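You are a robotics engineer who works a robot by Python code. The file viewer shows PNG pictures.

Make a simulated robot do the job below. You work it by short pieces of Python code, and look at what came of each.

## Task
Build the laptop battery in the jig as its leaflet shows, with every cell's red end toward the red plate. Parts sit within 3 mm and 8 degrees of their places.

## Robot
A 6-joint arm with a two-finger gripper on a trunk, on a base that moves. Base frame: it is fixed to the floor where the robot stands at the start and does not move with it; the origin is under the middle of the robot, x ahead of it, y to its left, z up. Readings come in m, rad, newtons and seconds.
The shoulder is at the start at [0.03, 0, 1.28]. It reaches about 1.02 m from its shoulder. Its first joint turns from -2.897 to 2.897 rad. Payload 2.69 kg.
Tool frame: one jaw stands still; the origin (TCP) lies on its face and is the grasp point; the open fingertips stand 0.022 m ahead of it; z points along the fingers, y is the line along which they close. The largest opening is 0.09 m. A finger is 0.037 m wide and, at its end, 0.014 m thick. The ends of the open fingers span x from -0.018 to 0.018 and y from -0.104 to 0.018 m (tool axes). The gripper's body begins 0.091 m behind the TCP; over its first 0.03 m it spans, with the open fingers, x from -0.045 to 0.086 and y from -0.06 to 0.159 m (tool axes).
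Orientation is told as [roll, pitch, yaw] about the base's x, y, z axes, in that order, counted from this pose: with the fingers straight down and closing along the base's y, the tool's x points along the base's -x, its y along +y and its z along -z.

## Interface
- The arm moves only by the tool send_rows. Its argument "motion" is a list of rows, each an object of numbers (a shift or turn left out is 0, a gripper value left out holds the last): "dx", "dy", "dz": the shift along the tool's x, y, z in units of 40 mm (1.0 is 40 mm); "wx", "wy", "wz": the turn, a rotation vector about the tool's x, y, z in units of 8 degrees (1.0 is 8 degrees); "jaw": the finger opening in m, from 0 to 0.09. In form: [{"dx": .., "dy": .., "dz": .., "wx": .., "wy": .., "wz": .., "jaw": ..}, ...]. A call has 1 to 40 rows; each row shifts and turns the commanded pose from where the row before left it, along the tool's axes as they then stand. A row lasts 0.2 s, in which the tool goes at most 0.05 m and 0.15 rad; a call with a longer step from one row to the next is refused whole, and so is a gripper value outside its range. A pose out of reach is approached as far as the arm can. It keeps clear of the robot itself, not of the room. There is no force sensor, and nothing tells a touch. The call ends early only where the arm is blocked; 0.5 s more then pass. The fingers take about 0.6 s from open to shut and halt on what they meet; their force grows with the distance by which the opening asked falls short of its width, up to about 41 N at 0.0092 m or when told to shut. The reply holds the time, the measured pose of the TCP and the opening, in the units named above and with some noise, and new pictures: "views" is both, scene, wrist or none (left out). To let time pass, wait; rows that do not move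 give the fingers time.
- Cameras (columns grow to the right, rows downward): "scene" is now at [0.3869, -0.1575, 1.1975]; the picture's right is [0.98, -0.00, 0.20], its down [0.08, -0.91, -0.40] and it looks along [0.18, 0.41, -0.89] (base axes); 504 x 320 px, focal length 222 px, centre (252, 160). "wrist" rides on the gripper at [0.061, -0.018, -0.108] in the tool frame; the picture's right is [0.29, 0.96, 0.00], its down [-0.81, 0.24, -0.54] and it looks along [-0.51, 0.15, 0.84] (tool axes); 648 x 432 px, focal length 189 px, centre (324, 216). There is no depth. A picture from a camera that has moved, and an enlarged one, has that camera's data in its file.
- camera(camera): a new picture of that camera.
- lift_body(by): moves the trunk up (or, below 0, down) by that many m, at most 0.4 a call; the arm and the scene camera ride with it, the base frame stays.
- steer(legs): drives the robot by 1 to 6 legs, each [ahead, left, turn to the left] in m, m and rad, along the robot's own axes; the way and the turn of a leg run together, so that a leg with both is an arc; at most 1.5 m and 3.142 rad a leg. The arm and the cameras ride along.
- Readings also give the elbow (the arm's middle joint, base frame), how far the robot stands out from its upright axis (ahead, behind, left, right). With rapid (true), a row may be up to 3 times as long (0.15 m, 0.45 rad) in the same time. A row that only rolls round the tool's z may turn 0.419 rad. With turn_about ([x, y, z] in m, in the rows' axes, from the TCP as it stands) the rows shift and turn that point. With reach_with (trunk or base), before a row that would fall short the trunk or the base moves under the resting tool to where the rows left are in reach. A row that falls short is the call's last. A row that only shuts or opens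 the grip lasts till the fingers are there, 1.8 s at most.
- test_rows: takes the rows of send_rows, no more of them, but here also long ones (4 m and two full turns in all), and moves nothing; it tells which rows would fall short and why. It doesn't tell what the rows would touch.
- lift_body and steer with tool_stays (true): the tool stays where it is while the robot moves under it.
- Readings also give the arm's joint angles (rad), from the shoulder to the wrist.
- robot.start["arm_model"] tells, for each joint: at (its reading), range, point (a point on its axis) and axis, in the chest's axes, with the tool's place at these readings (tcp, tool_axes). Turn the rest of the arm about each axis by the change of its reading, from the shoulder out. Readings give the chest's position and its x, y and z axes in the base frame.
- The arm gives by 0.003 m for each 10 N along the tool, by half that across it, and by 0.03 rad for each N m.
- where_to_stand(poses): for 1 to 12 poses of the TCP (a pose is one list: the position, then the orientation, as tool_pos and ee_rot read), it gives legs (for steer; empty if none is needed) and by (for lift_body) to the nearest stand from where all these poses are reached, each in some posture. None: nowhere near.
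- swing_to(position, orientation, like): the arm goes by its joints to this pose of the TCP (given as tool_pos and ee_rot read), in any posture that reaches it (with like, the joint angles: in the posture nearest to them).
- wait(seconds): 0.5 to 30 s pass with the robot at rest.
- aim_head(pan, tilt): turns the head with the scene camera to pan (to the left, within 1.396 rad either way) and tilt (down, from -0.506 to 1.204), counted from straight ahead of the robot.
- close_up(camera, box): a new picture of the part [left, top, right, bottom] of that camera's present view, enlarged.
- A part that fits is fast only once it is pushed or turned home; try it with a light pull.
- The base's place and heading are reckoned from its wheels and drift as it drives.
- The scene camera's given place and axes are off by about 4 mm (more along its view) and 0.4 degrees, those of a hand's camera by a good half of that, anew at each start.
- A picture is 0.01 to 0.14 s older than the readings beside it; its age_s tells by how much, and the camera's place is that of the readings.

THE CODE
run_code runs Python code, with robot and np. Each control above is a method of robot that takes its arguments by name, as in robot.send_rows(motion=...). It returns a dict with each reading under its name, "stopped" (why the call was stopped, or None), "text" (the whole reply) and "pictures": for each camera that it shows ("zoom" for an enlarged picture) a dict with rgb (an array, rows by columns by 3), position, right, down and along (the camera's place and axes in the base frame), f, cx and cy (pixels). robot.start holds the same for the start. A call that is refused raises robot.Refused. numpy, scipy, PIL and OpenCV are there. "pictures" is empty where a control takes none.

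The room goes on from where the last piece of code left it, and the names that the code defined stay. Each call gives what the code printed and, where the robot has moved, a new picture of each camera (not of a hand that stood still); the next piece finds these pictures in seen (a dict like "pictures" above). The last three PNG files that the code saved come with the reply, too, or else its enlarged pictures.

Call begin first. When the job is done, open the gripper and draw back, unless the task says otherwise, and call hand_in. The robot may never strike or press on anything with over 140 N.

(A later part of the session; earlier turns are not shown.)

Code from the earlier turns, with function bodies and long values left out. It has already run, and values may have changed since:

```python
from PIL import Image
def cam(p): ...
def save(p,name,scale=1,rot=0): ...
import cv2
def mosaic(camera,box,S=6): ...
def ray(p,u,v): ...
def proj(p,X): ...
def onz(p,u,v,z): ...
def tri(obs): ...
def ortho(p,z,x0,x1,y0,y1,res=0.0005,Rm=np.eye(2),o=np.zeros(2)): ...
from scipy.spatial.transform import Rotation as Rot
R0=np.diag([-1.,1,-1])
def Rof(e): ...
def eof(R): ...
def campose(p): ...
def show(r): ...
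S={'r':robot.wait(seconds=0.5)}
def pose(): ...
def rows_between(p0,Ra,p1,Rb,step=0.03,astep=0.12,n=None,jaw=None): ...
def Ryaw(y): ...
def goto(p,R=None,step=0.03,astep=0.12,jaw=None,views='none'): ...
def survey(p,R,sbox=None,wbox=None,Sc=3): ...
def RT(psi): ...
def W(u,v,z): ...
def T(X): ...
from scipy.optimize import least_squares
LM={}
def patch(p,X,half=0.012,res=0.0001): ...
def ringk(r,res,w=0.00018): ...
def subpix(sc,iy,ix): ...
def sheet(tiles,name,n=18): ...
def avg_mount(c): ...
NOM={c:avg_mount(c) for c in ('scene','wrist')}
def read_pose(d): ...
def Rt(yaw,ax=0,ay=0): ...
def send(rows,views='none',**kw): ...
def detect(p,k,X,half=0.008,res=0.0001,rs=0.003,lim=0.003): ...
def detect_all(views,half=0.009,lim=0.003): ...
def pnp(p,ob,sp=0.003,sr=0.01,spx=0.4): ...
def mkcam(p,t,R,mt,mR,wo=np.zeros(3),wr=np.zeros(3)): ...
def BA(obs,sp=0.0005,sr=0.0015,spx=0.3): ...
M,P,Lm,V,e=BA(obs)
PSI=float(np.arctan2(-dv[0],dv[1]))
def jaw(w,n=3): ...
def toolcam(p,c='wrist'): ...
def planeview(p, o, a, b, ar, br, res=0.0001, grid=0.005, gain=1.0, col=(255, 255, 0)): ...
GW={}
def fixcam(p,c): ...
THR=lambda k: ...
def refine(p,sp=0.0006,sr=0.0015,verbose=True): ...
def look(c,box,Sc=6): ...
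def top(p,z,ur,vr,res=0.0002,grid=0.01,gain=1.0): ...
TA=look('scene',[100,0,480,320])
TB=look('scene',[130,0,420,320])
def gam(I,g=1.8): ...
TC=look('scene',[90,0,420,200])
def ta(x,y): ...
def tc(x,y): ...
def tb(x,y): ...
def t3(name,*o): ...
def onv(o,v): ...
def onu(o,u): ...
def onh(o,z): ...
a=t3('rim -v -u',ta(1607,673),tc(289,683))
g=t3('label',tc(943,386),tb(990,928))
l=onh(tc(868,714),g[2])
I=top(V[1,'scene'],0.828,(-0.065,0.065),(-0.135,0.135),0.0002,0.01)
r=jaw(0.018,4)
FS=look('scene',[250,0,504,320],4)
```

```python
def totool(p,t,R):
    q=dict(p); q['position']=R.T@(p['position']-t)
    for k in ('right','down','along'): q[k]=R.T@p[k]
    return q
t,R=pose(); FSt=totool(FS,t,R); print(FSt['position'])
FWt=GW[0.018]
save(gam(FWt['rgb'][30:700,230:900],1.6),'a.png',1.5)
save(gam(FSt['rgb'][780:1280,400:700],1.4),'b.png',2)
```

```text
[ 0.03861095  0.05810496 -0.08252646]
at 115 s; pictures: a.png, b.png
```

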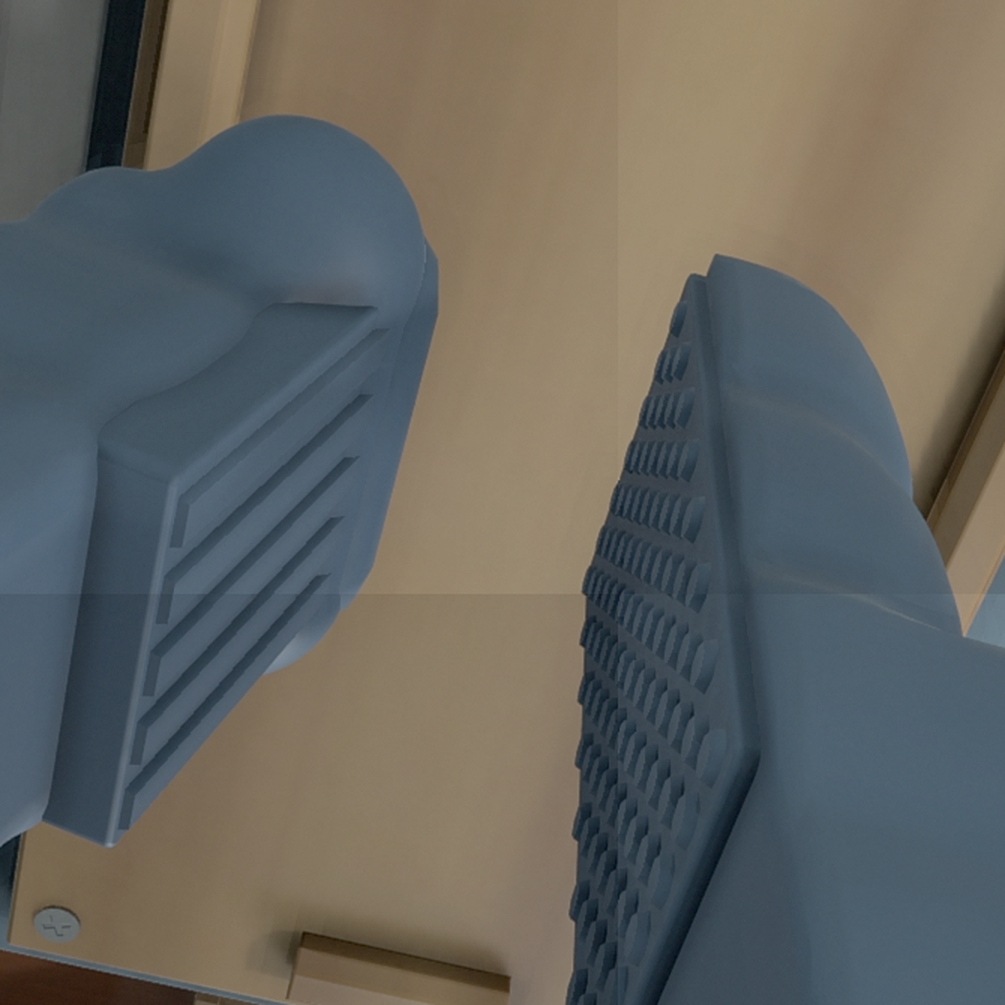

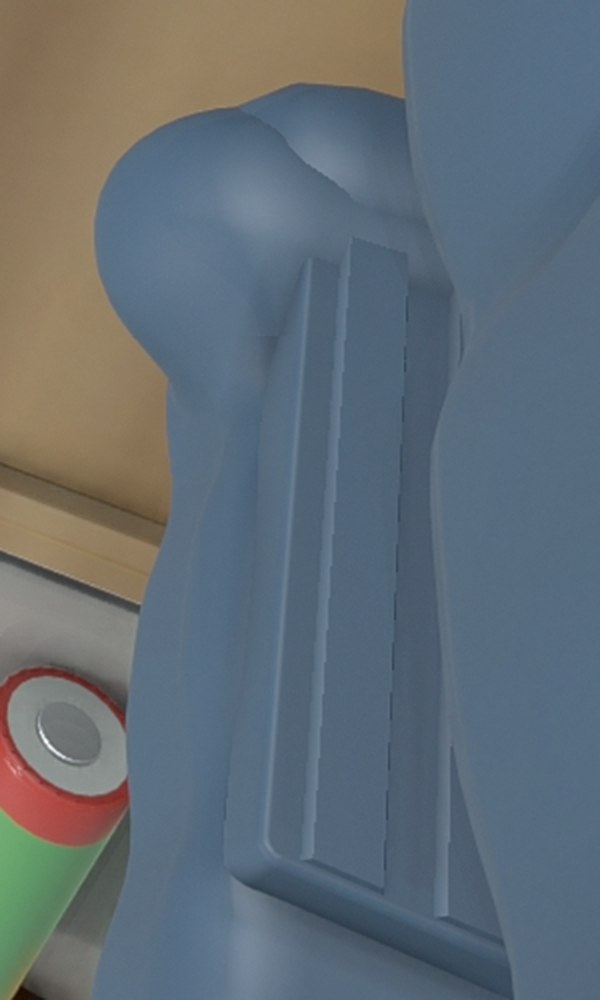

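```python
fw=lambda x,y:(FWt,230+x/1.5,30+y/1.5); fs=lambda x,y:(FSt,400+x/2,780+y/2)
for nm,a,b in [('pad tip corner',(376,309),(312,258)),('pad back corner',(176,480),(268,850)),('rib1 back',(187,500),(314,858)),('rib1 back b',(180,546),(383,890)),('rib1 tip',(387,330),(353,239)),('ball',(290,248),(222,238))]:
    X,e=tri([fw(*a),fs(*b)]); print(nm,np.round(X*1000,1),e)
print('ball r',133/1.5/FWt['f']*((X-FWt['position'])@FWt['along'])*1000,127/2/FSt['f']*((X-FSt['position'])@FSt['along'])*1000)
def onax(o,ax,val):
    c,d=ray(*o); return np.round((c+d*(val-c[ax])/d[ax])*1000,1)
for nm,a in dict(padtipnear=(693,275),padbacknear=(742,752),tip=(716,255),padfar=(583,585)).items():
    print(nm,[onax(fw(*a),1,y) for y in (0,0.0007,0.002,0.003)])
```

```text
pad tip corner [ 12.9 -22.2   1.3] [[-1.1, 2.9], [-2.9, -2.0]]
pad back corner [ 12.7 -29.5 -28.5] [[-0.8, 2.6], [-2.3, -2.2]]
rib1 back [ 11.2 -28.8 -28.3] [[-1.5, 5.2], [-4.8, -4.6]]
rib1 back b [  8.5 -28.7 -28.5] [[-1.2, 4.0], [-3.9, -3.8]]
rib1 tip [ 11.1 -21.2   2.5] [[-0.8, 2.2], [-2.3, -1.5]]
ball [ 14.4 -29.1   7.1] [[3.0, -7.6], [7.0, 5.0]]
ball r 9.524502408794792 7.639232466873666
padtipnear [array([17.8,  0. , 13.5]), array([16.2,  0.7, 18.2]), array([13.2,  2. , 26.9]), array([10.9,  3. , 33.7])]
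padbacknear [array([ 17.9,   0. , -48.4]), array([ 16.3,   0.7, -46. ]), array([ 13.3,   2. , -41.6]), array([ 11.1,   3. , -38.2])]
tip [array([22.2,  0. ,  6. ]), array([20.8,  0.7, 10.4]), array([18.1,  2. , 18.7]), array([16.,  3., 25.])]
padfar [array([-12.7,   0. ,  16.3]), array([-15.4,   0.7,  21.1]), array([-20.5,   2. ,  30.1]), array([-24.5,   3. ,  37. ])]
at 115 s; pictures: none, as the robot has not moved
```

```python
r=robot.aim_head(pan=0.0,tilt=0.35); print(r['head pan, tilt'])
SZ={'scene':(504,320),'wrist':(648,432)}
def zoomat(c,uv,Sc):
    Wd,H=SZ[c]; w,h=Wd/Sc,H/Sc
    x0=float(np.clip(round(uv[0]-w/2),0,Wd-w)); y0=float(np.clip(round(uv[1]-h/2),0,H-h))
    return robot.close_up(camera=c,box=[x0,y0,x0+w,y0+h])['pictures']['zoom'],(x0,y0,x0+w,y0+h)
WMASK=np.zeros((432,648),np.uint8)
cv2.fillPoly(WMASK,[np.array([[0,300],[90,296],[120,258],[190,256],[200,316],[316,333],[318,210],[332,172],[352,178],[384,220],[418,320],[412,350],[450,365],[490,432],[0,432]])],1)
def grab(Sc=4,cams=('wrist','scene'),MM=None,names=None):
    r=robot.wait(seconds=0.5); S['r']=r
    raw={c:robot.camera(camera=c)['pictures'][c] for c in ('wrist','scene')}
    ob=[]
    for c in cams:
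        p=fixcam(raw[c],c); todo={}
        for k,X in LM.items():
            if names and k not in names: continue
            if (X-p['position'])@p['along']<0.03: continue
            uv=proj(p,X)
            if not(6<uv[0]<SZ[c][0]-6 and 6<uv[1]<SZ[c][1]-6): continue
            if c=='wrist' and WMASK[int(uv[1]),int(uv[0])]: continue
            dd=X-p['position']
            if -dd[2]/np.linalg.norm(dd)<0.38: continue
            todo[k]=uv
        while todo:
            k0=next(iter(todo)); w,h=SZ[c][0]/Sc,SZ[c][1]/Sc
            grp=[k0]
            for k in todo:
                a=np.array([todo[j] for j in grp+[k]])
                if k!=k0 and np.ptp(a[:,0])<w-26 and np.ptp(a[:,1])<h-26: grp.append(k)
            a=np.array([todo[j] for j in grp]); z,_=zoomat(c,(a.min(0)+a.max(0))/2,Sc); z=fixcam(z,c)
            for k in grp:
                del todo[k]; o=detect(z,k,LM[k],0.009,lim=0.0025)
                if o and o[1]>THR(k): ob.append((c,k,(o[0]-[z['cx'],z['cy']])/z['f']))
    return dict(r=r,ob=ob,**raw)
cal=[]
for (u,v,z,yw) in [(0.05,-0.05,0.97,0),(0.12,-0.12,0.95,0),(0.06,0.0,0.95,0.8),(0.10,0.0,0.96,1.57),(0.02,-0.03,0.93,0)]:
    goto(W(u,v,z),Rt(yw)); d=grab(); cal.append(d); print([(o[0][0],o[1]) for o in d['ob']])
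def avg_mount2(c,ds):
    ts=[];Rs=[]
    for d in ds:
        t=np.array(d['r']['tool_pos']);R=Rof(d['r']['ee_rot']); p,Rc=campose(d[c]); ts.append(R.T@(p-t)); Rs.append(R.T@Rc)
    return np.mean(ts,0),Rot.from_matrix(Rs).mean().as_matrix()
print(avg_mount2('scene',cal))
save(np.zeros((8,8,3),np.uint8),'z.png')
```

```text
[0.002, 0.354]
[('w', 'm2'), ('w', 'j1'), ('w', 'k3'), ('w', 'm4'), ('w', 'j2'), ('w', 'k1'), ('w', 'x6'), ('w', 'j3'), ('w', 'j4'), ('w', 'k2'), ('s', 'm2'), ('s', 'j1'), ('s', 'j2'), ('s', 'm3'), ('s', 'k3'), ('s', 'k1'), ('s', 'x0'), ('s', 'x1'), ('s', 'x2'), ('s', 'x3'), ('s', 'x4'), ('s', 'x5'), ('s', 'x6'), ('s', 'x7'), ('s', 'x8')]
[('w', 'm3'), ('w', 'k3'), ('w', 'x2'), ('w', 'x4'), ('w', 'x5'), ('w', 'm4'), ('w', 'j2'), ('w', 'k1'), ('w', 'x0'), ('w', 'x1'), ('w', 'x3'), ('w', 'x6'), ('w', 'j3'), ('w', 'j4'), ('w', 'k2'), ('w', 'x7'), ('w', 'x8'), ('s', 'm2'), ('s', 'j1'), ('s', 'm3'), ('s', 'k3'), ('s', 'j2'), ('s', 'k1'), ('s', 'x0'), ('s', 'x1'), ('s', 'x2'), ('s', 'x3'), ('s', 'x4'), ('s', 'x5')]
[('w', 'm3'), ('w', 'k3'), ('w', 'x0'), ('w', 'x1'), ('w', 'x2'), ('w', 'j2'), ('w', 'k1'), ('w', 'j3'), ('w', 'x3'), ('w', 'x7'), ('w', 'k4'), ('w', 'x8'), ('s', 'm2'), ('s', 'j1'), ('s', 'j2'), ('s', 'k1'), ('s', 'x0'), ('s', 'j4'), ('s', 'k2'), ('s', 'k4'), ('s', 'x3'), ('s', 'x4'), ('s', 'x8'), ('s', 'x6'), ('s', 'x7')]
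[('w', 'm2'), ('w', 'j1'), ('w', 'j2'), ('w', 'k1'), ('w', 'x4'), ('w', 'x5'), ('w', 'x7'), ('w', 'x0'), ('w', 'x1'), ('w', 'x2'), ('w', 'x3'), ('s', 'm3'), ('s', 'k3'), ('s', 'j2'), ('s', 'k1'), ('s', 'x0'), ('s', 'j4'), ('s', 'k2'), ('s', 'x6'), ('s', 'k4'), ('s', 'x1'), ('s', 'x2'), ('s', 'x3'), ('s', 'x4'), ('s', 'x5'), ('s', 'x7'), ('s', 'x8')]
[('w', 'm2'), ('w', 'j1'), ('w', 'k3'), ('w', 'x3'), ('w', 'x4'), ('w', 'x5'), ('w', 'm4'), ('w', 'j2'), ('w', 'k1'), ('w', 'j3'), ('w', 'j4'), ('w', 'k2'), ('s', 'm2'), ('s', 'j1'), ('s', 'm3'), ('s', 'k1'), ('s', 'x0'), ('s', 'x1'), ('s', 'x2'), ('s', 'x3'), ('s', 'x4'), ('s', 'x5'), ('s', 'x6'), ('s', 'x7'), ('s', 'x8')]
(array([ 0.0005912 ,  0.08219227, -0.06890698]), array([[-9.99998933e-01, -1.14803055e-03,  9.03685757e-04],
       [ 7.63984686e-04, -9.38105658e-01, -3.46348366e-01],
       [ 1.24537123e-03, -3.46347306e-01,  9.38105534e-01]]))
at 129 s; pictures: scene, wrist, z.png
```

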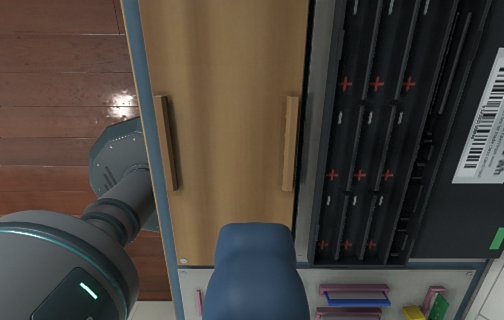

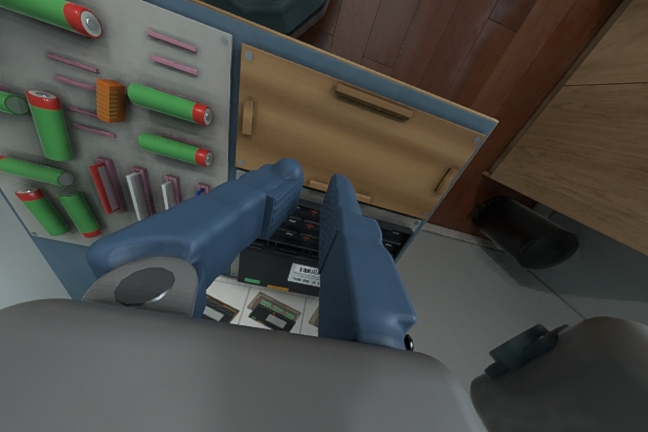

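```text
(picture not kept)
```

```python
def ob_res(d,t,R,MM):
    out=[]
    for c,k,n in d['ob']:
        m=MM[c]; Rc=R@m[1]; X=Rc.T@(LM[k]-(t+R@m[0]+(m[2] if c=='scene' else 0)))
        out.append((X[:2]/X[2]-n)/(0.0004 if k[0] in 'xj' else 0.0008))
    e=np.array(out).ravel(); return e/np.sqrt(np.sqrt(1+(e/2)**2))
ns=avg_mount2('scene',cal); dR=NOM['scene'][1].T@M['scene'][1]; dt=NOM['scene'][1].T@(M['scene'][0]-NOM['scene'][0])
def mm(x): return {'wrist':M['wrist'],'scene':(ns[0]+ns[1]@dt+x[:3],ns[1]@dR@Rot.from_rotvec(x[3:6]).as_matrix(),M['scene'][2])}
def res(x):
    out=[x[:3]/0.001,x[3:6]/0.003]
    for i,d in enumerate(cal):
        y=x[6+6*i:12+6*i]; t=np.array(d['r']['tool_pos'])+y[:3]; R=Rot.from_rotvec(y[3:]).as_matrix()@Rof(d['r']['ee_rot'])
        out+=[ob_res(d,t,R,mm(x)),y[:3]/0.0005,y[3:]/0.0015]
    return np.concatenate(out)
sol=least_squares(res,np.zeros(6+6*len(cal)),x_scale=0.001); print(np.round(sol.x*1000,2).reshape(-1,6),np.sqrt(np.mean(sol.fun**2)))
MM=mm(sol.x); NOM2={'wrist':NOM['wrist'][:2],'scene':(MM['scene'][0]-ns[1]@dt,MM['scene'][1]@dR.T)}
def prior(d):
    Rs=[Rof(d['r']['ee_rot'])]+[campose(d[c])[1]@NOM2[c][1].T for c in NOM2]
    R=Rot.from_matrix(Rs).mean().as_matrix()
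    return np.mean([np.array(d['r']['tool_pos'])]+[np.array(d[c]['position'])-R@NOM2[c][0] for c in NOM2],0),R
def ang(R):
    return np.round(np.degrees(Rot.from_matrix(RT(PSI).T@R@R0).as_euler('xyz')),2)
def locate(vis=True,verbose=True,**kw):
    d=grab(**kw) if vis else grab(cams=())
    t0,Ra=prior(d)
    f=lambda y:np.concatenate([ob_res(d,t0+y[:3],Rot.from_rotvec(y[3:]).as_matrix()@Ra,MM),y[:3]/0.00035,y[3:]/0.0009])
    y=np.zeros(6); rms=0
    if d['ob']:
        s=least_squares(f,y,x_scale=0.001); y=s.x; rms=np.sqrt(np.mean(s.fun[:-6]**2))
    t,R=t0+y[:3],Rot.from_rotvec(y[3:]).as_matrix()@Ra
    S['t'],S['R'],S['tr']=t,R,d['r']
    if verbose: print('loc',np.round(T(t)*1000,2),ang(R),'n',len(d['ob']),'rms %.1f'%rms,'corr',np.round(y[:3]*1000,1),'w',d['r']['width'])
    return t,R
def pose():
    if S.get('tr') is S['r']: return S['t'],S['R']
    r=S['r']; return np.array(r['tool_pos']),Rof(r['ee_rot'])
def view(c,box,Sc=6):
    t,R=pose(); p=mosaic(c,box,Sc); m=MM[c]
    return mkcam(p,t,R,m[0],m[1],m[2] if c=='scene' else np.zeros(3))
def rel(dT,n=None,step=0.03,jaw=None):
    t,R=pose(); return send(rows_between(t,R,t+RT(PSI)@np.array(dT,float),R,step=step,n=n,jaw=jaw))
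goto(W(0.0,-0.04,0.87),Rt(0)); locate()
for dT in ([0.0005,0,0],[0.0005,0,0],[-0.0005,0,0],[0,0.0005,0],[0,-0.0005,0],[0,0,-0.0005],[0,0,-0.002],[0,0,0.0005]):
    rel(dT); print(dT,end=' '); locate()
save(np.zeros((8,8,3),np.uint8),'z.png')
```

```text
[[-0.31 -0.07  0.23  0.29  0.23  1.94]
 [-0.55  0.24 -0.09  0.49  2.78  1.82]
 [-0.27  0.63  0.2  -0.76  0.77  0.83]
 [-0.15 -0.15  0.07 -0.65  0.17  1.06]
 [ 0.32  0.19  0.56 -0.3  -0.81  1.25]
 [-0.05  0.43  0.84  1.33 -0.32  2.58]] 0.477705473151245
loc [ -2.29 -38.65 872.27] [ 0.39 -0.07 -0.33] n 12 rms 0.8 corr [-0.  -0.5 -0.2] w 0.0183
[0.0005, 0, 0] loc [ -1.33 -38.94 872.28] [ 0.4  -0.07 -0.33] n 12 rms 0.5 corr [ 0.5  0.  -0.3] w 0.0183
[0.0005, 0, 0] loc [-7.4000e-01 -3.9920e+01  8.7192e+02] [ 0.4  -0.07 -0.33] n 8 rms 0.4 corr [-0.2 -0.2 -1. ] w 0.0183
[-0.0005, 0, 0] loc [-7.2000e-01 -3.9910e+01  8.7193e+02] [ 0.4  -0.07 -0.33] n 8 rms 0.3 corr [-0.2 -0.1 -1. ] w 0.0183
[0, 0.0005, 0] loc [-1.1000e-01 -3.8810e+01  8.7159e+02] [ 0.4  -0.07 -0.33] n 11 rms 0.8 corr [-0.1 -0.5 -0.1] w 0.0183
[0, -0.0005, 0] loc [-1.000e-01 -3.883e+01  8.716e+02] [ 0.4  -0.07 -0.33] n 11 rms 0.5 corr [-0.1 -0.4 -0.1] w 0.0183
[0, 0, -0.0005] loc [-4.9000e-01 -3.9760e+01  8.7128e+02] [ 0.41 -0.07 -0.33] n 10 rms 0.5 corr [-0.3 -0.3 -0. ] w 0.0183
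[0, 0, -0.002] loc [ -0.92 -39.67 868.91] [ 0.4  -0.07 -0.33] n 10 rms 0.5 corr [ 0.1  0.1 -0.3] w 0.0183
[0, 0, 0.0005] loc [ -1.32 -39.58 869.71] [ 0.41 -0.07 -0.33] n 10 rms 0.6 corr [ 0.1 -0.3 -0.3] w 0.0183
at 138 s; pictures: scene, wrist, z.png
```

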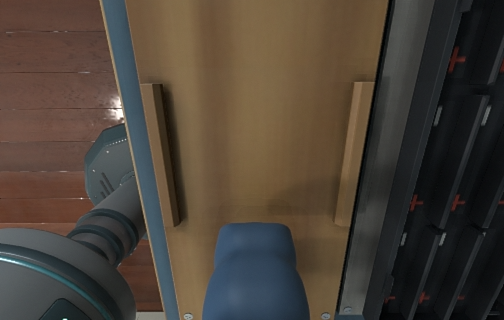

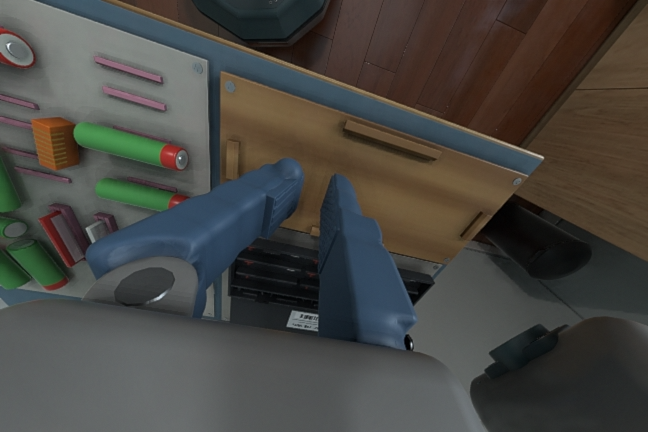

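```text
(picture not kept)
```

```python
JN=['j1','j2','j3','j4','m2','k1']
def exp(ds):
    t,R=pose(); n0=T(S['r']['tool_pos'])-T(t)
    rows=[]
    for d in ds: rows+=rows_between(t,R,t+RT(PSI)@np.array(d,float)/1000,R,n=1)
    send(rows); t1,R1=locate(verbose=False,names=JN)
    print(ds,'moved',np.round((T(t1)-T(t))*1000,2),'err',np.round((T(t1)-T(t))*1000-np.sum(ds,0),2),'prev noise',np.round(n0*1000,2),ang(R1))
for i in range(5): exp([[0.2,0,0]])
for i in range(3): exp([[0,0.4,0]])
for i in range(3): exp([[0,0,0]])
for i in range(3): exp([[0,0,3],[0,0,-3]])
for i in range(3): exp([[0,0.3,0]]*4)
for i in range(3): exp([[0,-2,0]])
save(np.zeros((8,8,3),np.uint8),'z.png')
```

```text
[[0.2, 0, 0]] moved [ 0.64  0.1  -0.36] err [ 0.44  0.1  -0.36] prev noise [-0.44  0.82  0.49] [ 0.4  -0.06 -0.33]
[[0.2, 0, 0]] moved [-0.    0.02  0.03] err [-0.2   0.02  0.03] prev noise [ 0.37  0.43 -0.65] [ 0.4  -0.06 -0.33]
[[0.2, 0, 0]] moved [ 0.57 -0.96  0.67] err [ 0.37 -0.96  0.67] prev noise [ 0.34  0.51 -0.68] [ 0.41 -0.08 -0.33]
[[0.2, 0, 0]] moved [ 0.01 -0.   -0.02] err [-0.19 -0.   -0.02] prev noise [ 0.25  0.26 -0.74] [ 0.41 -0.08 -0.33]
[[0.2, 0, 0]] moved [ 0.59  0.11 -0.32] err [ 0.39  0.11 -0.32] prev noise [ 0.24  0.26 -0.73] [ 0.39 -0.09 -0.33]
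[[0, 0.4, 0]] moved [ 0.61  0.03 -0.36] err [ 0.61 -0.37 -0.36] prev noise [-0.95  1.43 -0.21] [ 0.4  -0.08 -0.33]
[[0, 0.4, 0]] moved [-0.39  1.07 -0.39] err [-0.39  0.67 -0.39] prev noise [-0.48  0.27 -0.55] [ 0.41 -0.07 -0.33]
[[0, 0.4, 0]] moved [0.01 0.01 0.04] err [ 0.01 -0.39  0.04] prev noise [-0.87 -0.31 -0.46] [ 0.41 -0.07 -0.33]
[[0, 0, 0]] moved [-0.   -0.01 -0.01] err [-0.   -0.01 -0.01] prev noise [-0.88 -0.32 -0.5 ] [ 0.41 -0.07 -0.33]
[[0, 0, 0]] moved [-0.01 -0.01  0.  ] err [-0.01 -0.01  0.  ] prev noise [-0.88 -0.31 -0.5 ] [ 0.41 -0.07 -0.33]
[[0, 0, 0]] moved [ 0.01  0.01 -0.  ] err [ 0.01  0.01 -0.  ] prev noise [-0.87 -0.3  -0.5 ] [ 0.41 -0.07 -0.33]
[[0, 0, 3], [0, 0, -3]] moved [0.29 0.66 0.08] err [0.29 0.66 0.08] prev noise [-0.87 -0.31 -0.5 ] [ 0.4  -0.06 -0.33]
[[0, 0, 3], [0, 0, -3]] moved [-0.17 -0.78  0.12] err [-0.17 -0.78  0.12] prev noise [ 0.52  0.7  -0.57] [ 0.4  -0.09 -0.33]
[[0, 0, 3], [0, 0, -3]] moved [0.1  0.14 0.56] err [0.1  0.14 0.56] prev noise [-0.58  0.15 -0.49] [ 0.38 -0.07 -0.33]
[[0, 0.3, 0], [0, 0.3, 0], [0, 0.3, 0], [0, 0.3, 0]] moved [0.07 1.7  0.1 ] err [0.07 0.5  0.1 ] prev noise [-0.62  0.14 -0.55] [ 0.4  -0.06 -0.33]
[[0, 0.3, 0], [0, 0.3, 0], [0, 0.3, 0], [0, 0.3, 0]] moved [-0.77  1.12  0.37] err [-0.77 -0.08  0.37] prev noise [-0.25  1.09  0.24] [ 0.42 -0.08 -0.33]
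[[0, 0.3, 0], [0, 0.3, 0], [0, 0.3, 0], [0, 0.3, 0]] moved [ 0.23  1.19 -0.59] err [ 0.23 -0.01 -0.59] prev noise [ 0.03  0.55 -0.83] [ 0.39 -0.08 -0.33]
[[0, -2, 0]] moved [-0.4  -0.88 -0.26] err [-0.4   1.12 -0.26] prev noise [-1.41  0.24  0.57] [ 0.36 -0.09 -0.33]
[[0, -2, 0]] moved [-0.42 -1.96  0.59] err [-0.42  0.04  0.59] prev noise [ 0.14  0.12 -0.07] [ 0.39 -0.08 -0.34]
[[0, -2, 0]] moved [ 0.6  -1.91 -0.34] err [ 0.6   0.09 -0.34] prev noise [ 0.57  1.35 -0.26] [ 0.38 -0.08 -0.33]
at 159 s; pictures: scene, wrist, z.png
```

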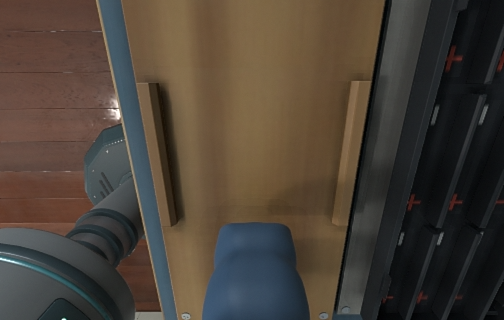

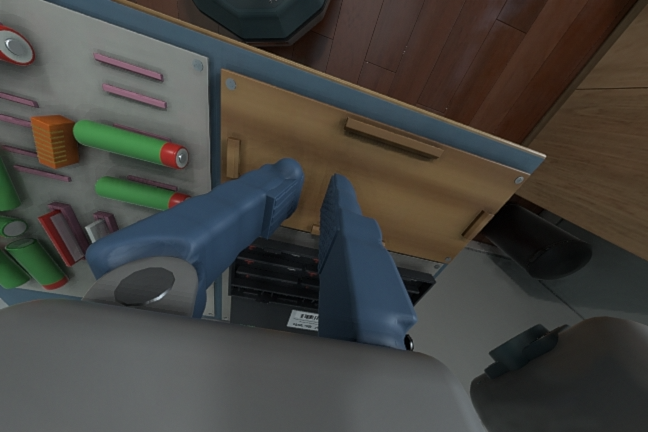

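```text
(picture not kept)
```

```python
goto(W(0.0,-0.04,0.875),Rt(0.5)); locate(names=JN)
rng=np.random.default_rng(0); log=[]
cum=np.zeros(3); tA,RA=pose()
for i in range(30):
    d=np.round(rng.normal(0,0.6,3)-0.2*cum,1); cum+=d
    t,R=pose(); send([dict(dx=d[0]/40,dy=d[1]/40,dz=d[2]/40)]); t1,R1=locate(verbose=False,names=JN)
    log.append((d,R.T@(t1-t)*1000,(t1-t)*1000))
    print(d,'tool',np.round(log[-1][1],2),'base',np.round(log[-1][2],2),'cumerr',np.round(RA.T@(t1-tA)*1000-cum,2),ang(R1),S['r']['joint angles'])
save(np.zeros((8,8,3),np.uint8),'z.png')
```

```text
loc [-1.1000e-01 -4.0810e+01  8.7608e+02] [ 0.09  0.12 28.79] n 6 rms 1.2 corr [-0.2  0.3 -0. ] w 0.0183
[ 0.1 -0.1  0.4] tool [-0.01  0.02  0.02] base [ 0.    0.02 -0.02] cumerr [-0.11  0.12 -0.38] [ 0.09  0.12 28.77] [-0.394, 0.51, 0.0, 2.0, 0.003, 0.63, 0.19]
[ 0.  -0.3  0.1] tool [-0.04 -0.33  1.37] base [ 0.1  -0.32 -1.37] cumerr [-0.14  0.08  0.89] [ 0.07  0.12 28.77] [-0.394, 0.513, 0.0, 2.0, 0.003, 0.627, 0.19]
[ 0.8  0.6 -0.5] tool [0.92 0.64 0.28] base [-1.03  0.44 -0.28] cumerr [-0.02  0.12  1.67] [ 0.08  0.13 28.77] [-0.396, 0.511, 0.0, 2.004, 0.003, 0.625, 0.19]
[-0.9 -0.4  0. ] tool [-1.03 -0.38 -0.62] base [ 1.09 -0.16  0.62] cumerr [-0.15  0.14  1.05] [ 0.08  0.1  28.77] [-0.394, 0.511, 0.0, 2.0, 0.003, 0.628, 0.19]
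[-1.4 -0.1 -0.7] tool [-1.66 -0.43 -1.12] base [ 1.72 -0.09  1.12] cumerr [-0.41 -0.19  0.62] [ 0.07  0.13 28.77] [-0.393, 0.513, 0.0, 1.995, 0.003, 0.634, 0.188]
[-0.2 -0.3 -0. ] tool [ 0.02  0.01 -0.01] base [-0.02  0.01  0.01] cumerr [-0.19  0.12  0.61] [ 0.07  0.13 28.77] [-0.393, 0.513, 0.0, 1.995, 0.003, 0.634, 0.188]
[0.6 0.7 0.1] tool [ 0.97 -0.4   0.36] base [-0.87 -0.59 -0.36] cumerr [ 0.17 -0.98  0.87] [ 0.07  0.11 28.77] [-0.393, 0.511, 0.0, 1.998, 0.003, 0.63, 0.188]
[ 1.  -0.4  0.3] tool [0.   0.02 0.02] base [-0.01  0.02 -0.02] cumerr [-0.82 -0.56  0.58] [ 0.07  0.11 28.77] [-0.393, 0.511, 0.0, 1.998, 0.003, 0.63, 0.188]
[ 0.5  0.1 -0.4] tool [ 0.88  0.26 -0.3 ] base [-0.91  0.07  0.31] cumerr [-0.44 -0.4   0.68] [ 0.1   0.13 28.77] [-0.394, 0.51, 0.0, 2.0, 0.003, 0.63, 0.188]
[-0.7 -0.2  0.3] tool [ 0.07 -0.02  0.01] base [-0.07 -0.04 -0.01] cumerr [ 0.33 -0.23  0.39] [ 0.09  0.14 28.76] [-0.394, 0.51, 0.0, 2.0, 0.003, 0.63, 0.188]
[-0.6 -0.  -0. ] tool [-1.21 -1.05 -0.02] base [ 1.39 -0.79  0.02] cumerr [-0.28 -1.28  0.37] [ 0.1   0.12 28.77] [-0.391, 0.511, 0.0, 1.997, 0.003, 0.632, 0.187]
[0.5 0.2 0.3] tool [0.05 0.03 0.01] base [-0.06  0.02 -0.01] cumerr [-0.72 -1.45  0.08] [ 0.1   0.13 28.77] [-0.391, 0.511, 0.0, 1.997, 0.003, 0.632, 0.187]
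[-0.3 -0.   0.5] tool [-0.07  0.69  0.33] base [-0.08  0.69 -0.33] cumerr [-0.49 -0.75 -0.08] [ 0.07  0.12 28.77] [-0.393, 0.511, 0.0, 1.997, 0.003, 0.63, 0.188]
[ 1.  -0.7  0.8] tool [ 0.96 -1.4   1.35] base [-0.66 -1.56 -1.35] cumerr [-0.53 -1.45  0.47] [ 0.09  0.12 28.77] [-0.391, 0.513, 0.0, 2.002, 0.003, 0.627, 0.185]
[ 0.7  0.6 -0.1] tool [0.92 0.64 0.34] base [-1.03  0.44 -0.34] cumerr [-0.31 -1.41  0.91] [ 0.1   0.13 28.77] [-0.393, 0.511, 0.0, 2.004, 0.003, 0.625, 0.187]
[-0.4  0.9  1. ] tool [-0.08  0.69  0.28] base [-0.06  0.7  -0.28] cumerr [ 0.01 -1.61  0.19] [ 0.08  0.13 28.76] [-0.393, 0.513, 0.0, 2.004, 0.003, 0.623, 0.188]
[ 0.9  0.7 -0.2] tool [ 0.91  1.31 -0.27] base [-1.16  1.1   0.28] cumerr [ 0.02 -1.01  0.11] [ 0.07  0.07 28.78] [-0.396, 0.511, 0.0, 2.005, 0.003, 0.623, 0.192]
[-1.  -0.3  0. ] tool [-1.12 -0.37  0.33] base [ 1.17 -0.14 -0.34] cumerr [-0.09 -1.08  0.45] [ 0.08  0.12 28.77] [-0.394, 0.513, 0.0, 2.002, 0.003, 0.625, 0.19]
[-0.9  0.  -0.1] tool [-1.07  0.63  0.34] base [ 0.92  0.83 -0.34] cumerr [-0.26 -0.45  0.88] [ 0.09  0.12 28.76] [-0.396, 0.517, 0.0, 1.998, 0.003, 0.625, 0.19]
[ 0.5 -0.9 -0.8] tool [-0.06 -0.5  -0.96] base [ 0.16 -0.48  0.96] cumerr [-0.82 -0.05  0.72] [ 0.11  0.13 28.77] [-0.394, 0.515, 0.0, 1.998, 0.003, 0.627, 0.19]
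[-0.3 -0.7  0.8] tool [-0.04 -0.37  0.36] base [ 0.11 -0.35 -0.36] cumerr [-0.56  0.28  0.28] [ 0.1   0.13 28.77] [-0.394, 0.515, 0.0, 1.998, 0.003, 0.627, 0.188]
[-0.3  0.3 -0.5] tool [-0.02  0.01 -0.03] base [0.02 0.01 0.03] cumerr [-0.28 -0.01  0.75] [ 0.11  0.13 28.77] [-0.394, 0.515, 0.0, 1.998, 0.003, 0.627, 0.188]
[1.  0.9 0.1] tool [0.38 0.95 0.07] base [-0.57  0.85 -0.06] cumerr [-0.9   0.04  0.72] [ 0.11  0.13 28.76] [-0.396, 0.515, 0.0, 1.998, 0.003, 0.627, 0.192]
[-1.4 -0.1  0.1] tool [-0.05 -0.37  0.37] base [ 0.13 -0.35 -0.37] cumerr [ 0.45 -0.23  0.99] [ 0.09  0.15 28.77] [-0.396, 0.515, 0.0, 1.998, 0.003, 0.625, 0.19]
[ 0.8 -0.5  0.8] tool [-0.15 -0.7   0.68] base [ 0.29 -0.66 -0.68] cumerr [-0.5  -0.43  0.87] [ 0.09  0.13 28.77] [-0.394, 0.517, 0.0, 2.0, 0.003, 0.623, 0.188]
[-0.8 -0.4  0.1] tool [-1.06 -0.35  0.32] base [ 1.11 -0.13 -0.32] cumerr [-0.76 -0.38  1.08] [ 0.09  0.13 28.77] [-0.393, 0.518, 0.0, 1.997, 0.003, 0.625, 0.188]
[ 0.2  1.3 -0.4] tool [-0.07  1.65 -0.66] base [-0.26  1.63  0.67] cumerr [-1.03 -0.04  0.82] [ 0.09  0.12 28.77] [-0.396, 0.518, 0.0, 1.995, 0.003, 0.627, 0.192]
[-0.3 -0.4 -1.1] tool [-0.07 -0.37 -1.64] base [ 0.15 -0.35  1.64] cumerr [-0.81 -0.01  0.28] [ 0.09  0.14 28.77] [-0.394, 0.515, 0.0, 1.995, 0.003, 0.63, 0.19]
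[-0.6  0.3  0.2] tool [0.03 0.   0.01] base [-0.03 -0.   -0.01] cumerr [-0.17 -0.3   0.09] [ 0.09  0.14 28.77] [-0.394, 0.515, 0.0, 1.995, 0.003, 0.63, 0.19]
[ 1.1 -0.6  0.8] tool [ 0.96 -0.36  0.28] base [-0.87 -0.54 -0.27] cumerr [-0.32 -0.06 -0.44] [ 0.08  0.11 28.77] [-0.394, 0.513, 0.0, 1.998, 0.003, 0.628, 0.19]
at 189 s; pictures: scene, wrist, z.png
```

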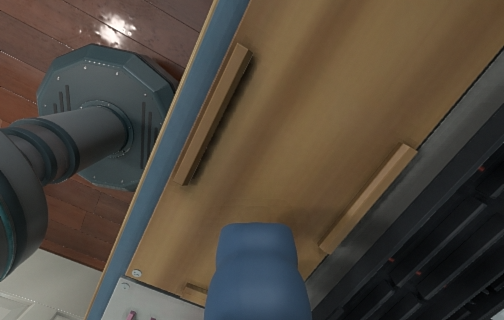

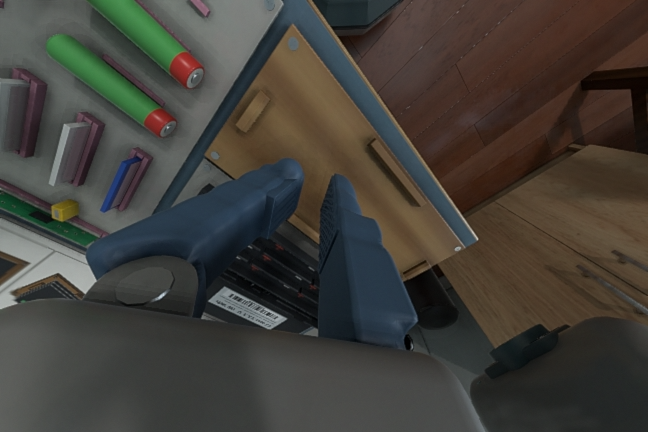

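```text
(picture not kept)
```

```python
def Rg(yaw,th=0.0):
    # yaw about z from the table frame; th>0 tips the hand so that the moving finger comes lower
    return Ryaw(PSI+yaw)@Rot.from_rotvec([-th,0,0]).as_matrix()
print('moving side dir z',(Rg(0,0.2)@np.array([0,-1,0]))[2])
def touch(w,th,z0,zmin,v=0.0):
    jaw(w); goto(W(0,v,z0+0.008),Rg(0,th)); locate(names=JN,verbose=False)
    goto(W(0,v,z0),Rg(0,th)); t,R=locate(names=JN,verbose=False)
    zc=t[2]; out=[]
    while zc>zmin:
        rel([0,0,-0.001]); zc-=0.001; t,R=locate(names=JN,verbose=False); out.append((round(zc*1000,1),round(t[2]*1000,2),float(ang(R)[0])))
        if t[2]-zc>0.0022: break
    print('w',S['r']['width'],'th',np.degrees(th),out); rel([0,0,0.012]); return t,R
touch(0.018,0,0.853,0.844)
save(np.zeros((8,8,3),np.uint8),'z.png')
```

```text
moving side dir z -0.19866933079506124
w 0.0183 th 0.0 [(np.float64(851.6), np.float64(851.77), -0.17), (np.float64(850.6), np.float64(850.92), -0.19), (np.float64(849.6), np.float64(850.21), -0.17), (np.float64(848.6), np.float64(850.2), -0.15), (np.float64(847.6), np.float64(850.14), -0.13)]
at 199 s; pictures: scene, wrist, z.png
```

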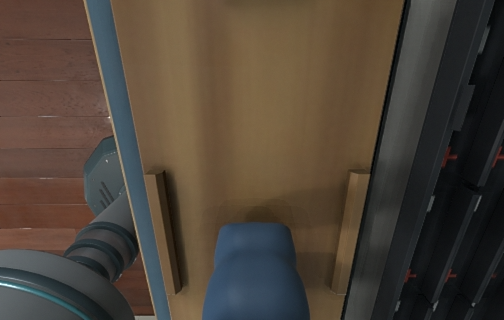

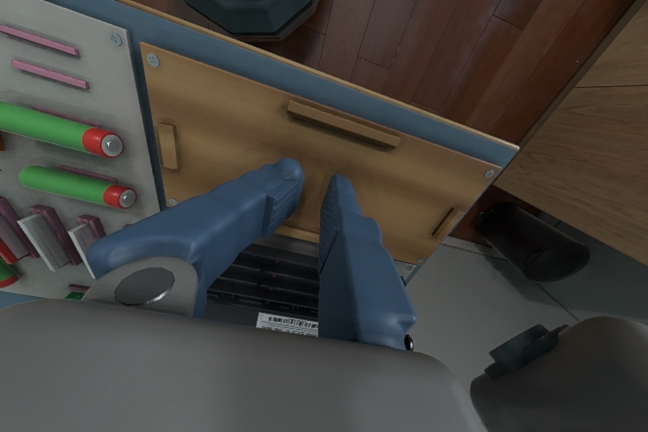

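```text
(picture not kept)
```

```python
def touch(w,th,z0,v=0.02):
    goto(W(0,v,z0+0.015),Rg(0,th)); jaw(w); locate(vis=False,verbose=False)
    goto(W(0,v,z0),Rg(0,th)); t,R=locate(names=JN,verbose=False)
    zc=t[2]; out=[]
    for i in range(14):
        rel([0,0,-0.0015]); zc-=0.0015; t,R=locate(names=JN,verbose=False); out.append((float(round(zc*1000,1)),float(round(t[2]*1000,2))))
        if t[2]-zc>0.002: break
    print('w',S['r']['width'],'th',ang(R),'h',round(t[2]*1000-828,2),out[-4:]); rel([0,0,0.015]); return S['r']['width'],np.radians(ang(R)[0]),t[2]*1000-828
TT=[]
TT.append(touch(0.018,0.3,0.862))
TT.append(touch(0.018,0.6,0.868))
TT.append(touch(0.003,0.6,0.858))
TT.append(touch(0.05,0.15,0.864))
TT.append(touch(0.09,0.25,0.867,v=0.05))
save(np.zeros((8,8,3),np.uint8),'z.png')
```

```text
w 0.0183 th [17.18  0.23 -0.07] h 26.36 [(856.8, 858.6), (855.3, 856.17), (853.8, 855.31), (852.3, 854.36)]
w 0.0183 th [34.43  0.17  0.2 ] h 34.47 [(864.9, 865.67), (863.4, 865.11), (861.9, 863.76), (860.4, 862.47)]
w 0.0025 th [34.8  -0.16  0.16] h 18.12 [(847.7, 848.56), (846.2, 847.08), (844.7, 846.52), (843.2, 846.12)]
w 0.0498 th [8.25 0.1  0.11] h 25.51 [(855.6, 856.43), (854.1, 856.04), (852.6, 854.04), (851.1, 853.51)]
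w 0.0896 th [12.96 -0.24 -0.15] h 25.69 [(855.1, 855.21), (853.6, 854.5), (852.1, 854.13), (850.6, 853.69)]
at 261 s; pictures: scene, wrist, z.png
```

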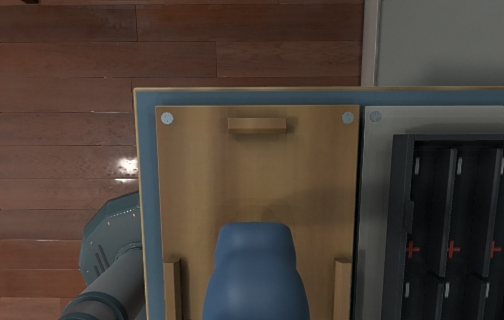

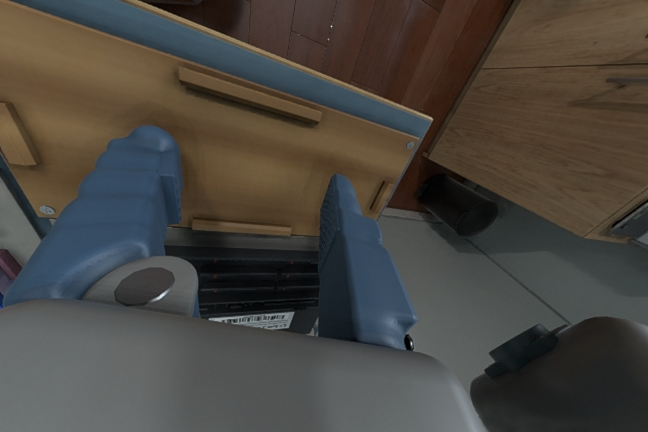

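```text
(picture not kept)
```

```python
def tang(o):
    c,d=ray(*o); return [np.round((c+d*(z-c[2])/d[2])*1000,1).tolist() for z in (0.005,0.010,0.015)]
for nm,o in [('w inner1',fw(438,300)),('w inner2',fw(410,430)),('w inner3',fw(380,555)),('w barcorner',fw(437,262)),('w barcorner2',fw(426,240)),('s bar',fs(305,84)),('s bar2',fs(400,98)),('s ball',fs(235,107))]:
    print(nm,tang(o))
for a,b in [((437,262),(305,84)),((426,240),(305,84)),((426,240),(240,107)),((438,310),(305,84))]:
    X,e=tri([fw(*a),fs(*b)]); print(np.round(X*1000,1),e)
goto(W(0,0.05,0.93),Rg(0,0),jaw=0.03)
goto(W(0.17,-0.30,0.93),Rg(0,0)); locate()
PA=view('scene',[60,0,440,230]); PAw=view('wrist',[330,40,545,300],6)
save(PA,'a.png',0.7); save(PAw,'b.png',0.8)
```

```text
w inner1 [[13.6, -18.2, 5.0], [11.6, -18.2, 10.0], [9.6, -18.2, 15.0]]
w inner2 [[3.0, -17.8, 5.0], [0.5, -17.8, 10.0], [-1.9, -17.7, 15.0]]
w inner3 [[-8.2, -17.6, 5.0], [-11.1, -17.6, 10.0], [-14.1, -17.6, 15.0]]
w barcorner [[16.3, -18.9, 5.0], [14.4, -18.9, 10.0], [12.6, -19.0, 15.0]]
w barcorner2 [[17.7, -20.0, 5.0], [15.8, -20.1, 10.0], [14.0, -20.2, 15.0]]
s bar [[15.5, -13.7, 5.0], [14.2, -17.8, 10.0], [12.9, -21.9, 15.0]]
s bar2 [[11.3, -12.8, 5.0], [9.7, -16.8, 10.0], [8.1, -20.9, 15.0]]
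s ball [[18.1, -16.7, 5.0], [16.9, -20.9, 10.0], [15.7, -25.2, 15.0]]
[ 13.8 -19.   11.5] [[-0.1, 0.3], [-0.4, -0.2]]
[ 14.  -20.2  13.3] [[-2.0, 5.3], [-5.3, -3.2]]
[ 16.6 -20.    8.9] [[1.2, -2.9], [2.8, 1.9]]
[ 12.8 -17.8   9.1] [[5.7, -13.0], [13.3, 9.0]]
loc [ 171.41 -298.3   931.65] [0.17 0.13 0.43] n 11 rms 0.4 corr [ 0.3 -0.3 -0.1] w 0.0296
at 266 s; pictures: scene, wrist, a.png, b.png
```

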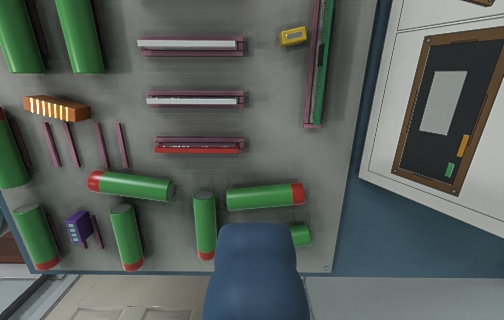

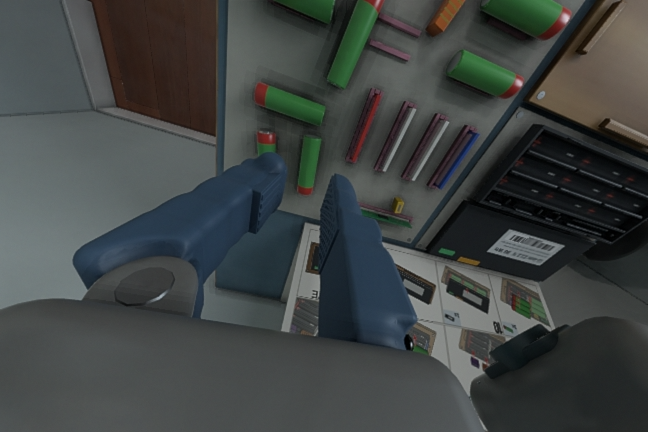

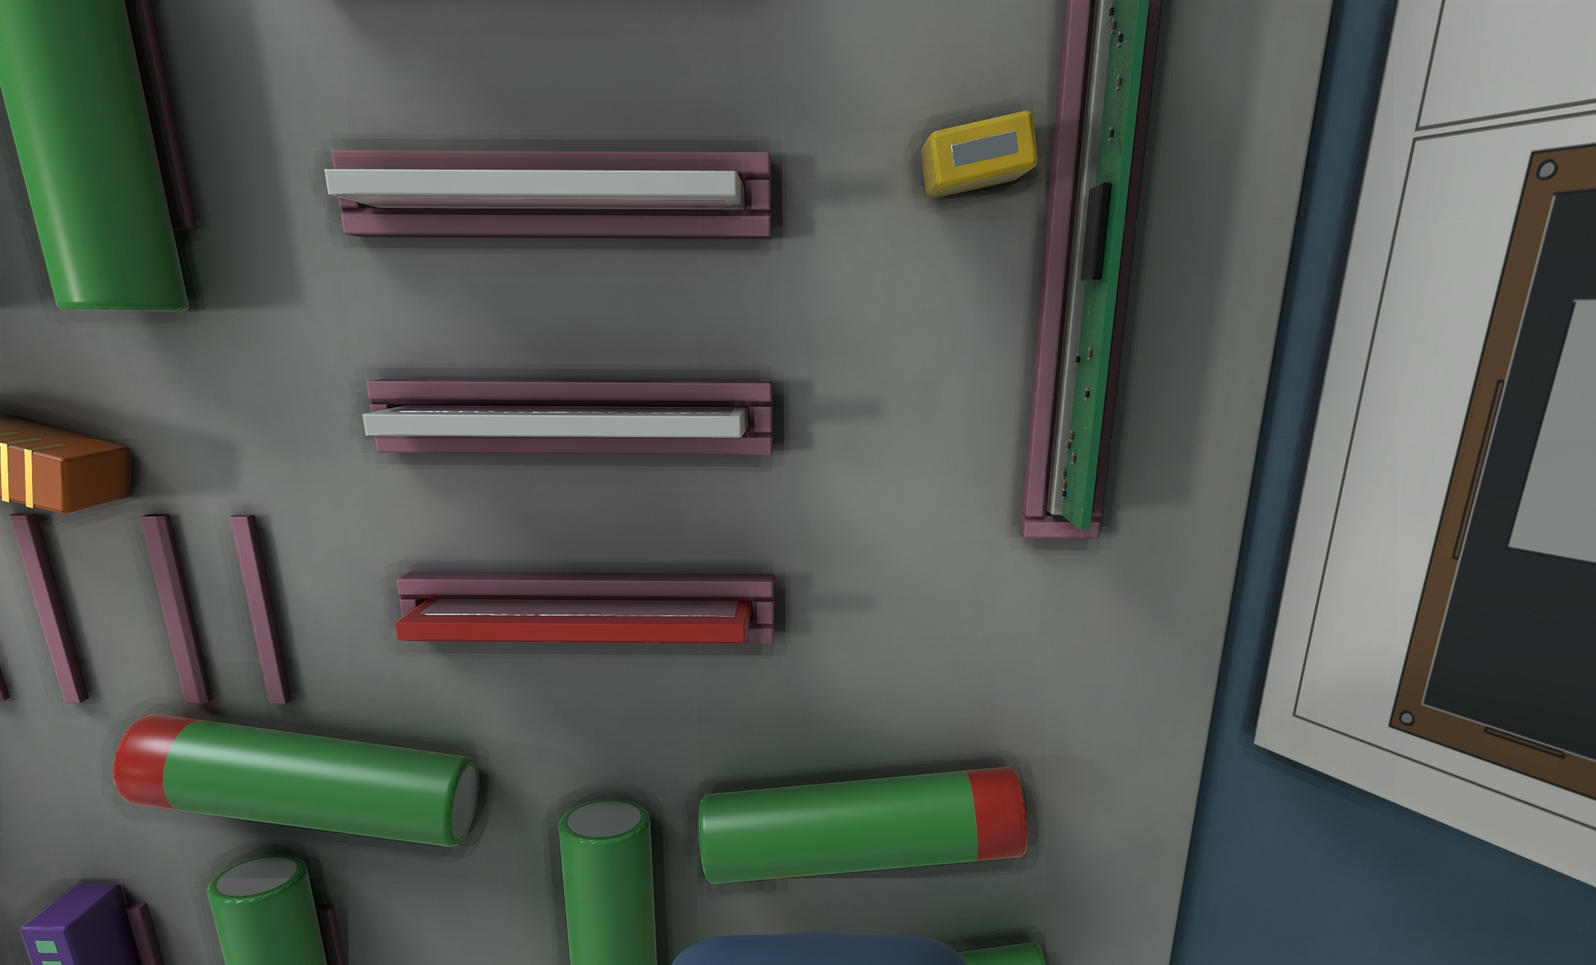

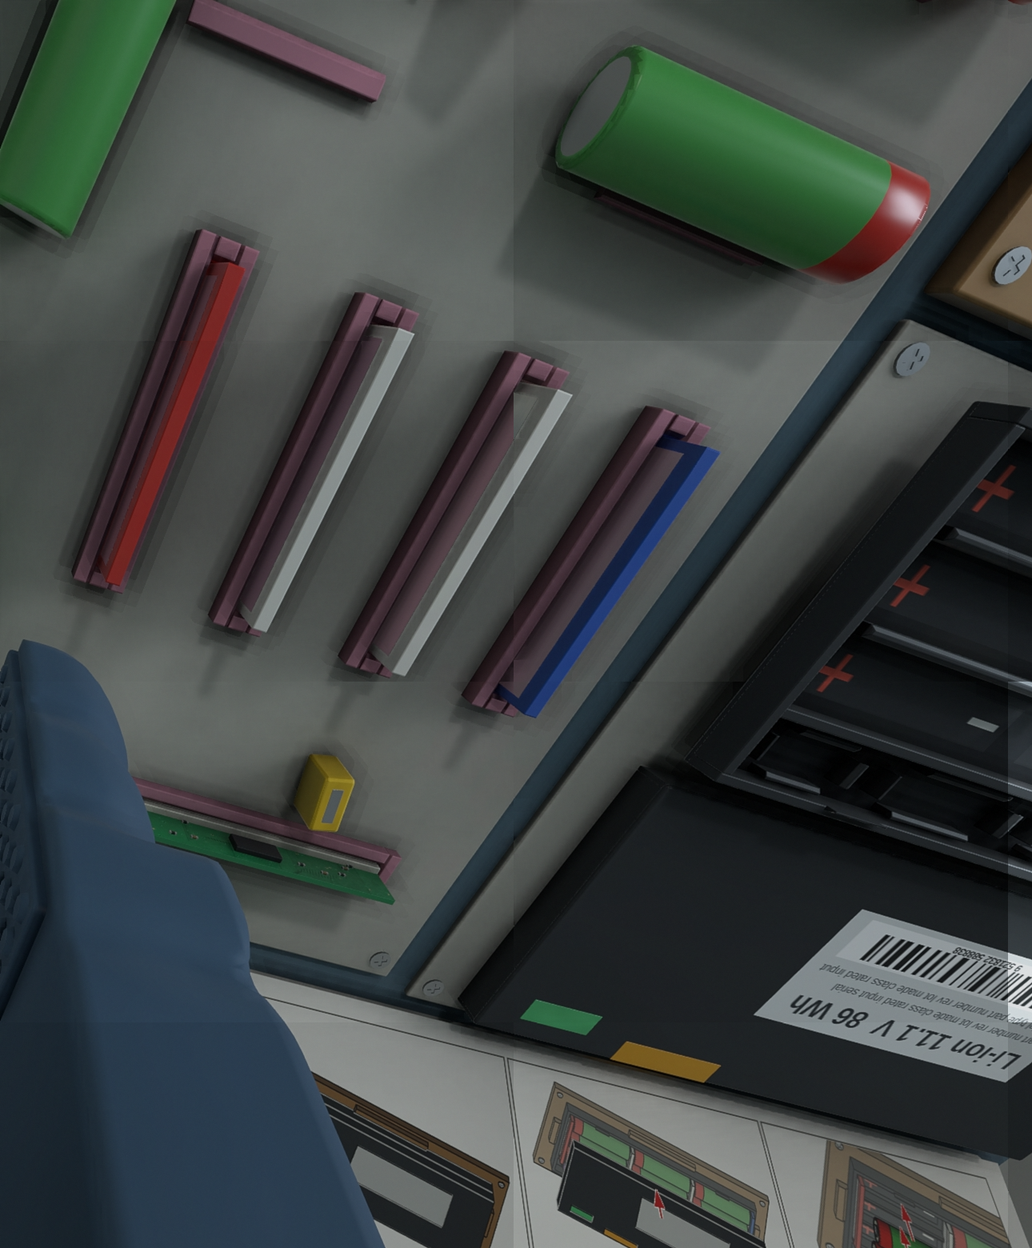

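```python
pa=lambda x,y:(PA,x/0.7,y/0.7); pw=lambda x,y:(PAw,x/0.8,y/0.8)
t3('red -u -v',pa(397,640),pw(226,264)); t3('red +u -v',pa(745,642),pw(109,582)); t3('red -u +v',pa(398,622),pw(244,268))
t3('w1 -u -v',pa(365,435),pw(398,329)); t3('w1 +u -v',pa(741,437),pw(254,630)); t3('w1 -u +v',pa(363,413),pw(414,333))
t3('w2 -u -v',pa(328,194),pw(558,390)); t3('w2 +u -v',pa(737,196),pw(393,673)); t3('w2 -u +v',pa(325,169),pw(573,394))
for xy in [(703,448),(719,453),(523,712),(536,716)]: print('blue',onh(pw(*xy),0.841))
t3('holder',pa(377,451),pw(366,293))
t3('yel label',pa(953,168),pw(335,789)); t3('yel label',pa(1018,151),pw(323,821)); t3('yel label',pa(951,146),pw(345,792)); t3('yel label',pa(1016,131),pw(333,824))
I=top(V[0,'scene'],0.838,(-0.06,0.255),(-0.41,-0.135),0.00025,0.01)
Image.fromarray(I).save('a.png')
```

```text
red -u -v [  95.8  -271.8   841.08] [[3.0, 1.5], [2.4, -1.9]]
red +u -v [ 158.08 -271.1   842.03] [[-1.6, -0.9], [-1.0, 0.9]]
red -u +v [  95.71 -268.4   840.33] [[-0.6, -0.3], [-0.5, 0.4]]
w1 -u -v [  95.83 -235.62  841.57] [[1.6, 0.9], [1.2, -0.8]]
w1 +u -v [ 158.27 -235.42  842.19] [[0.0, 0.0], [0.0, -0.0]]
w1 -u +v [  95.57 -232.06  840.79] [[0.3, 0.2], [0.2, -0.1]]
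w2 -u -v [  95.86 -199.63  841.75] [[0.3, 0.2], [0.3, -0.1]]
w2 +u -v [ 158.22 -199.57  841.91] [[-1.0, -0.7], [-0.6, 0.4]]
w2 -u +v [  95.64 -196.09  841.2 ] [[-0.8, -0.6], [-0.6, 0.3]]
blue [  96.17 -163.86  841.  ]
blue [  95.98 -160.02  841.  ]
blue [ 157.85 -163.69  841.  ]
blue [ 157.82 -160.05  841.  ]
holder [  91.22 -239.85  828.23] [[0.5, 0.3], [0.4, -0.3]]
yel label [ 191.21 -195.14  838.58] [[-1.8, -1.2], [-1.0, 0.7]]
yel label [ 201.23 -192.59  837.3 ] [[-1.9, -1.2], [-0.9, 0.8]]
yel label [ 190.9  -192.32  838.89] [[0.1, 0.1], [0.1, -0.0]]
yel label [ 200.68 -190.13  838.27] [[-0.5, -0.3], [-0.2, 0.2]]
at 266 s; pictures: a.png
```

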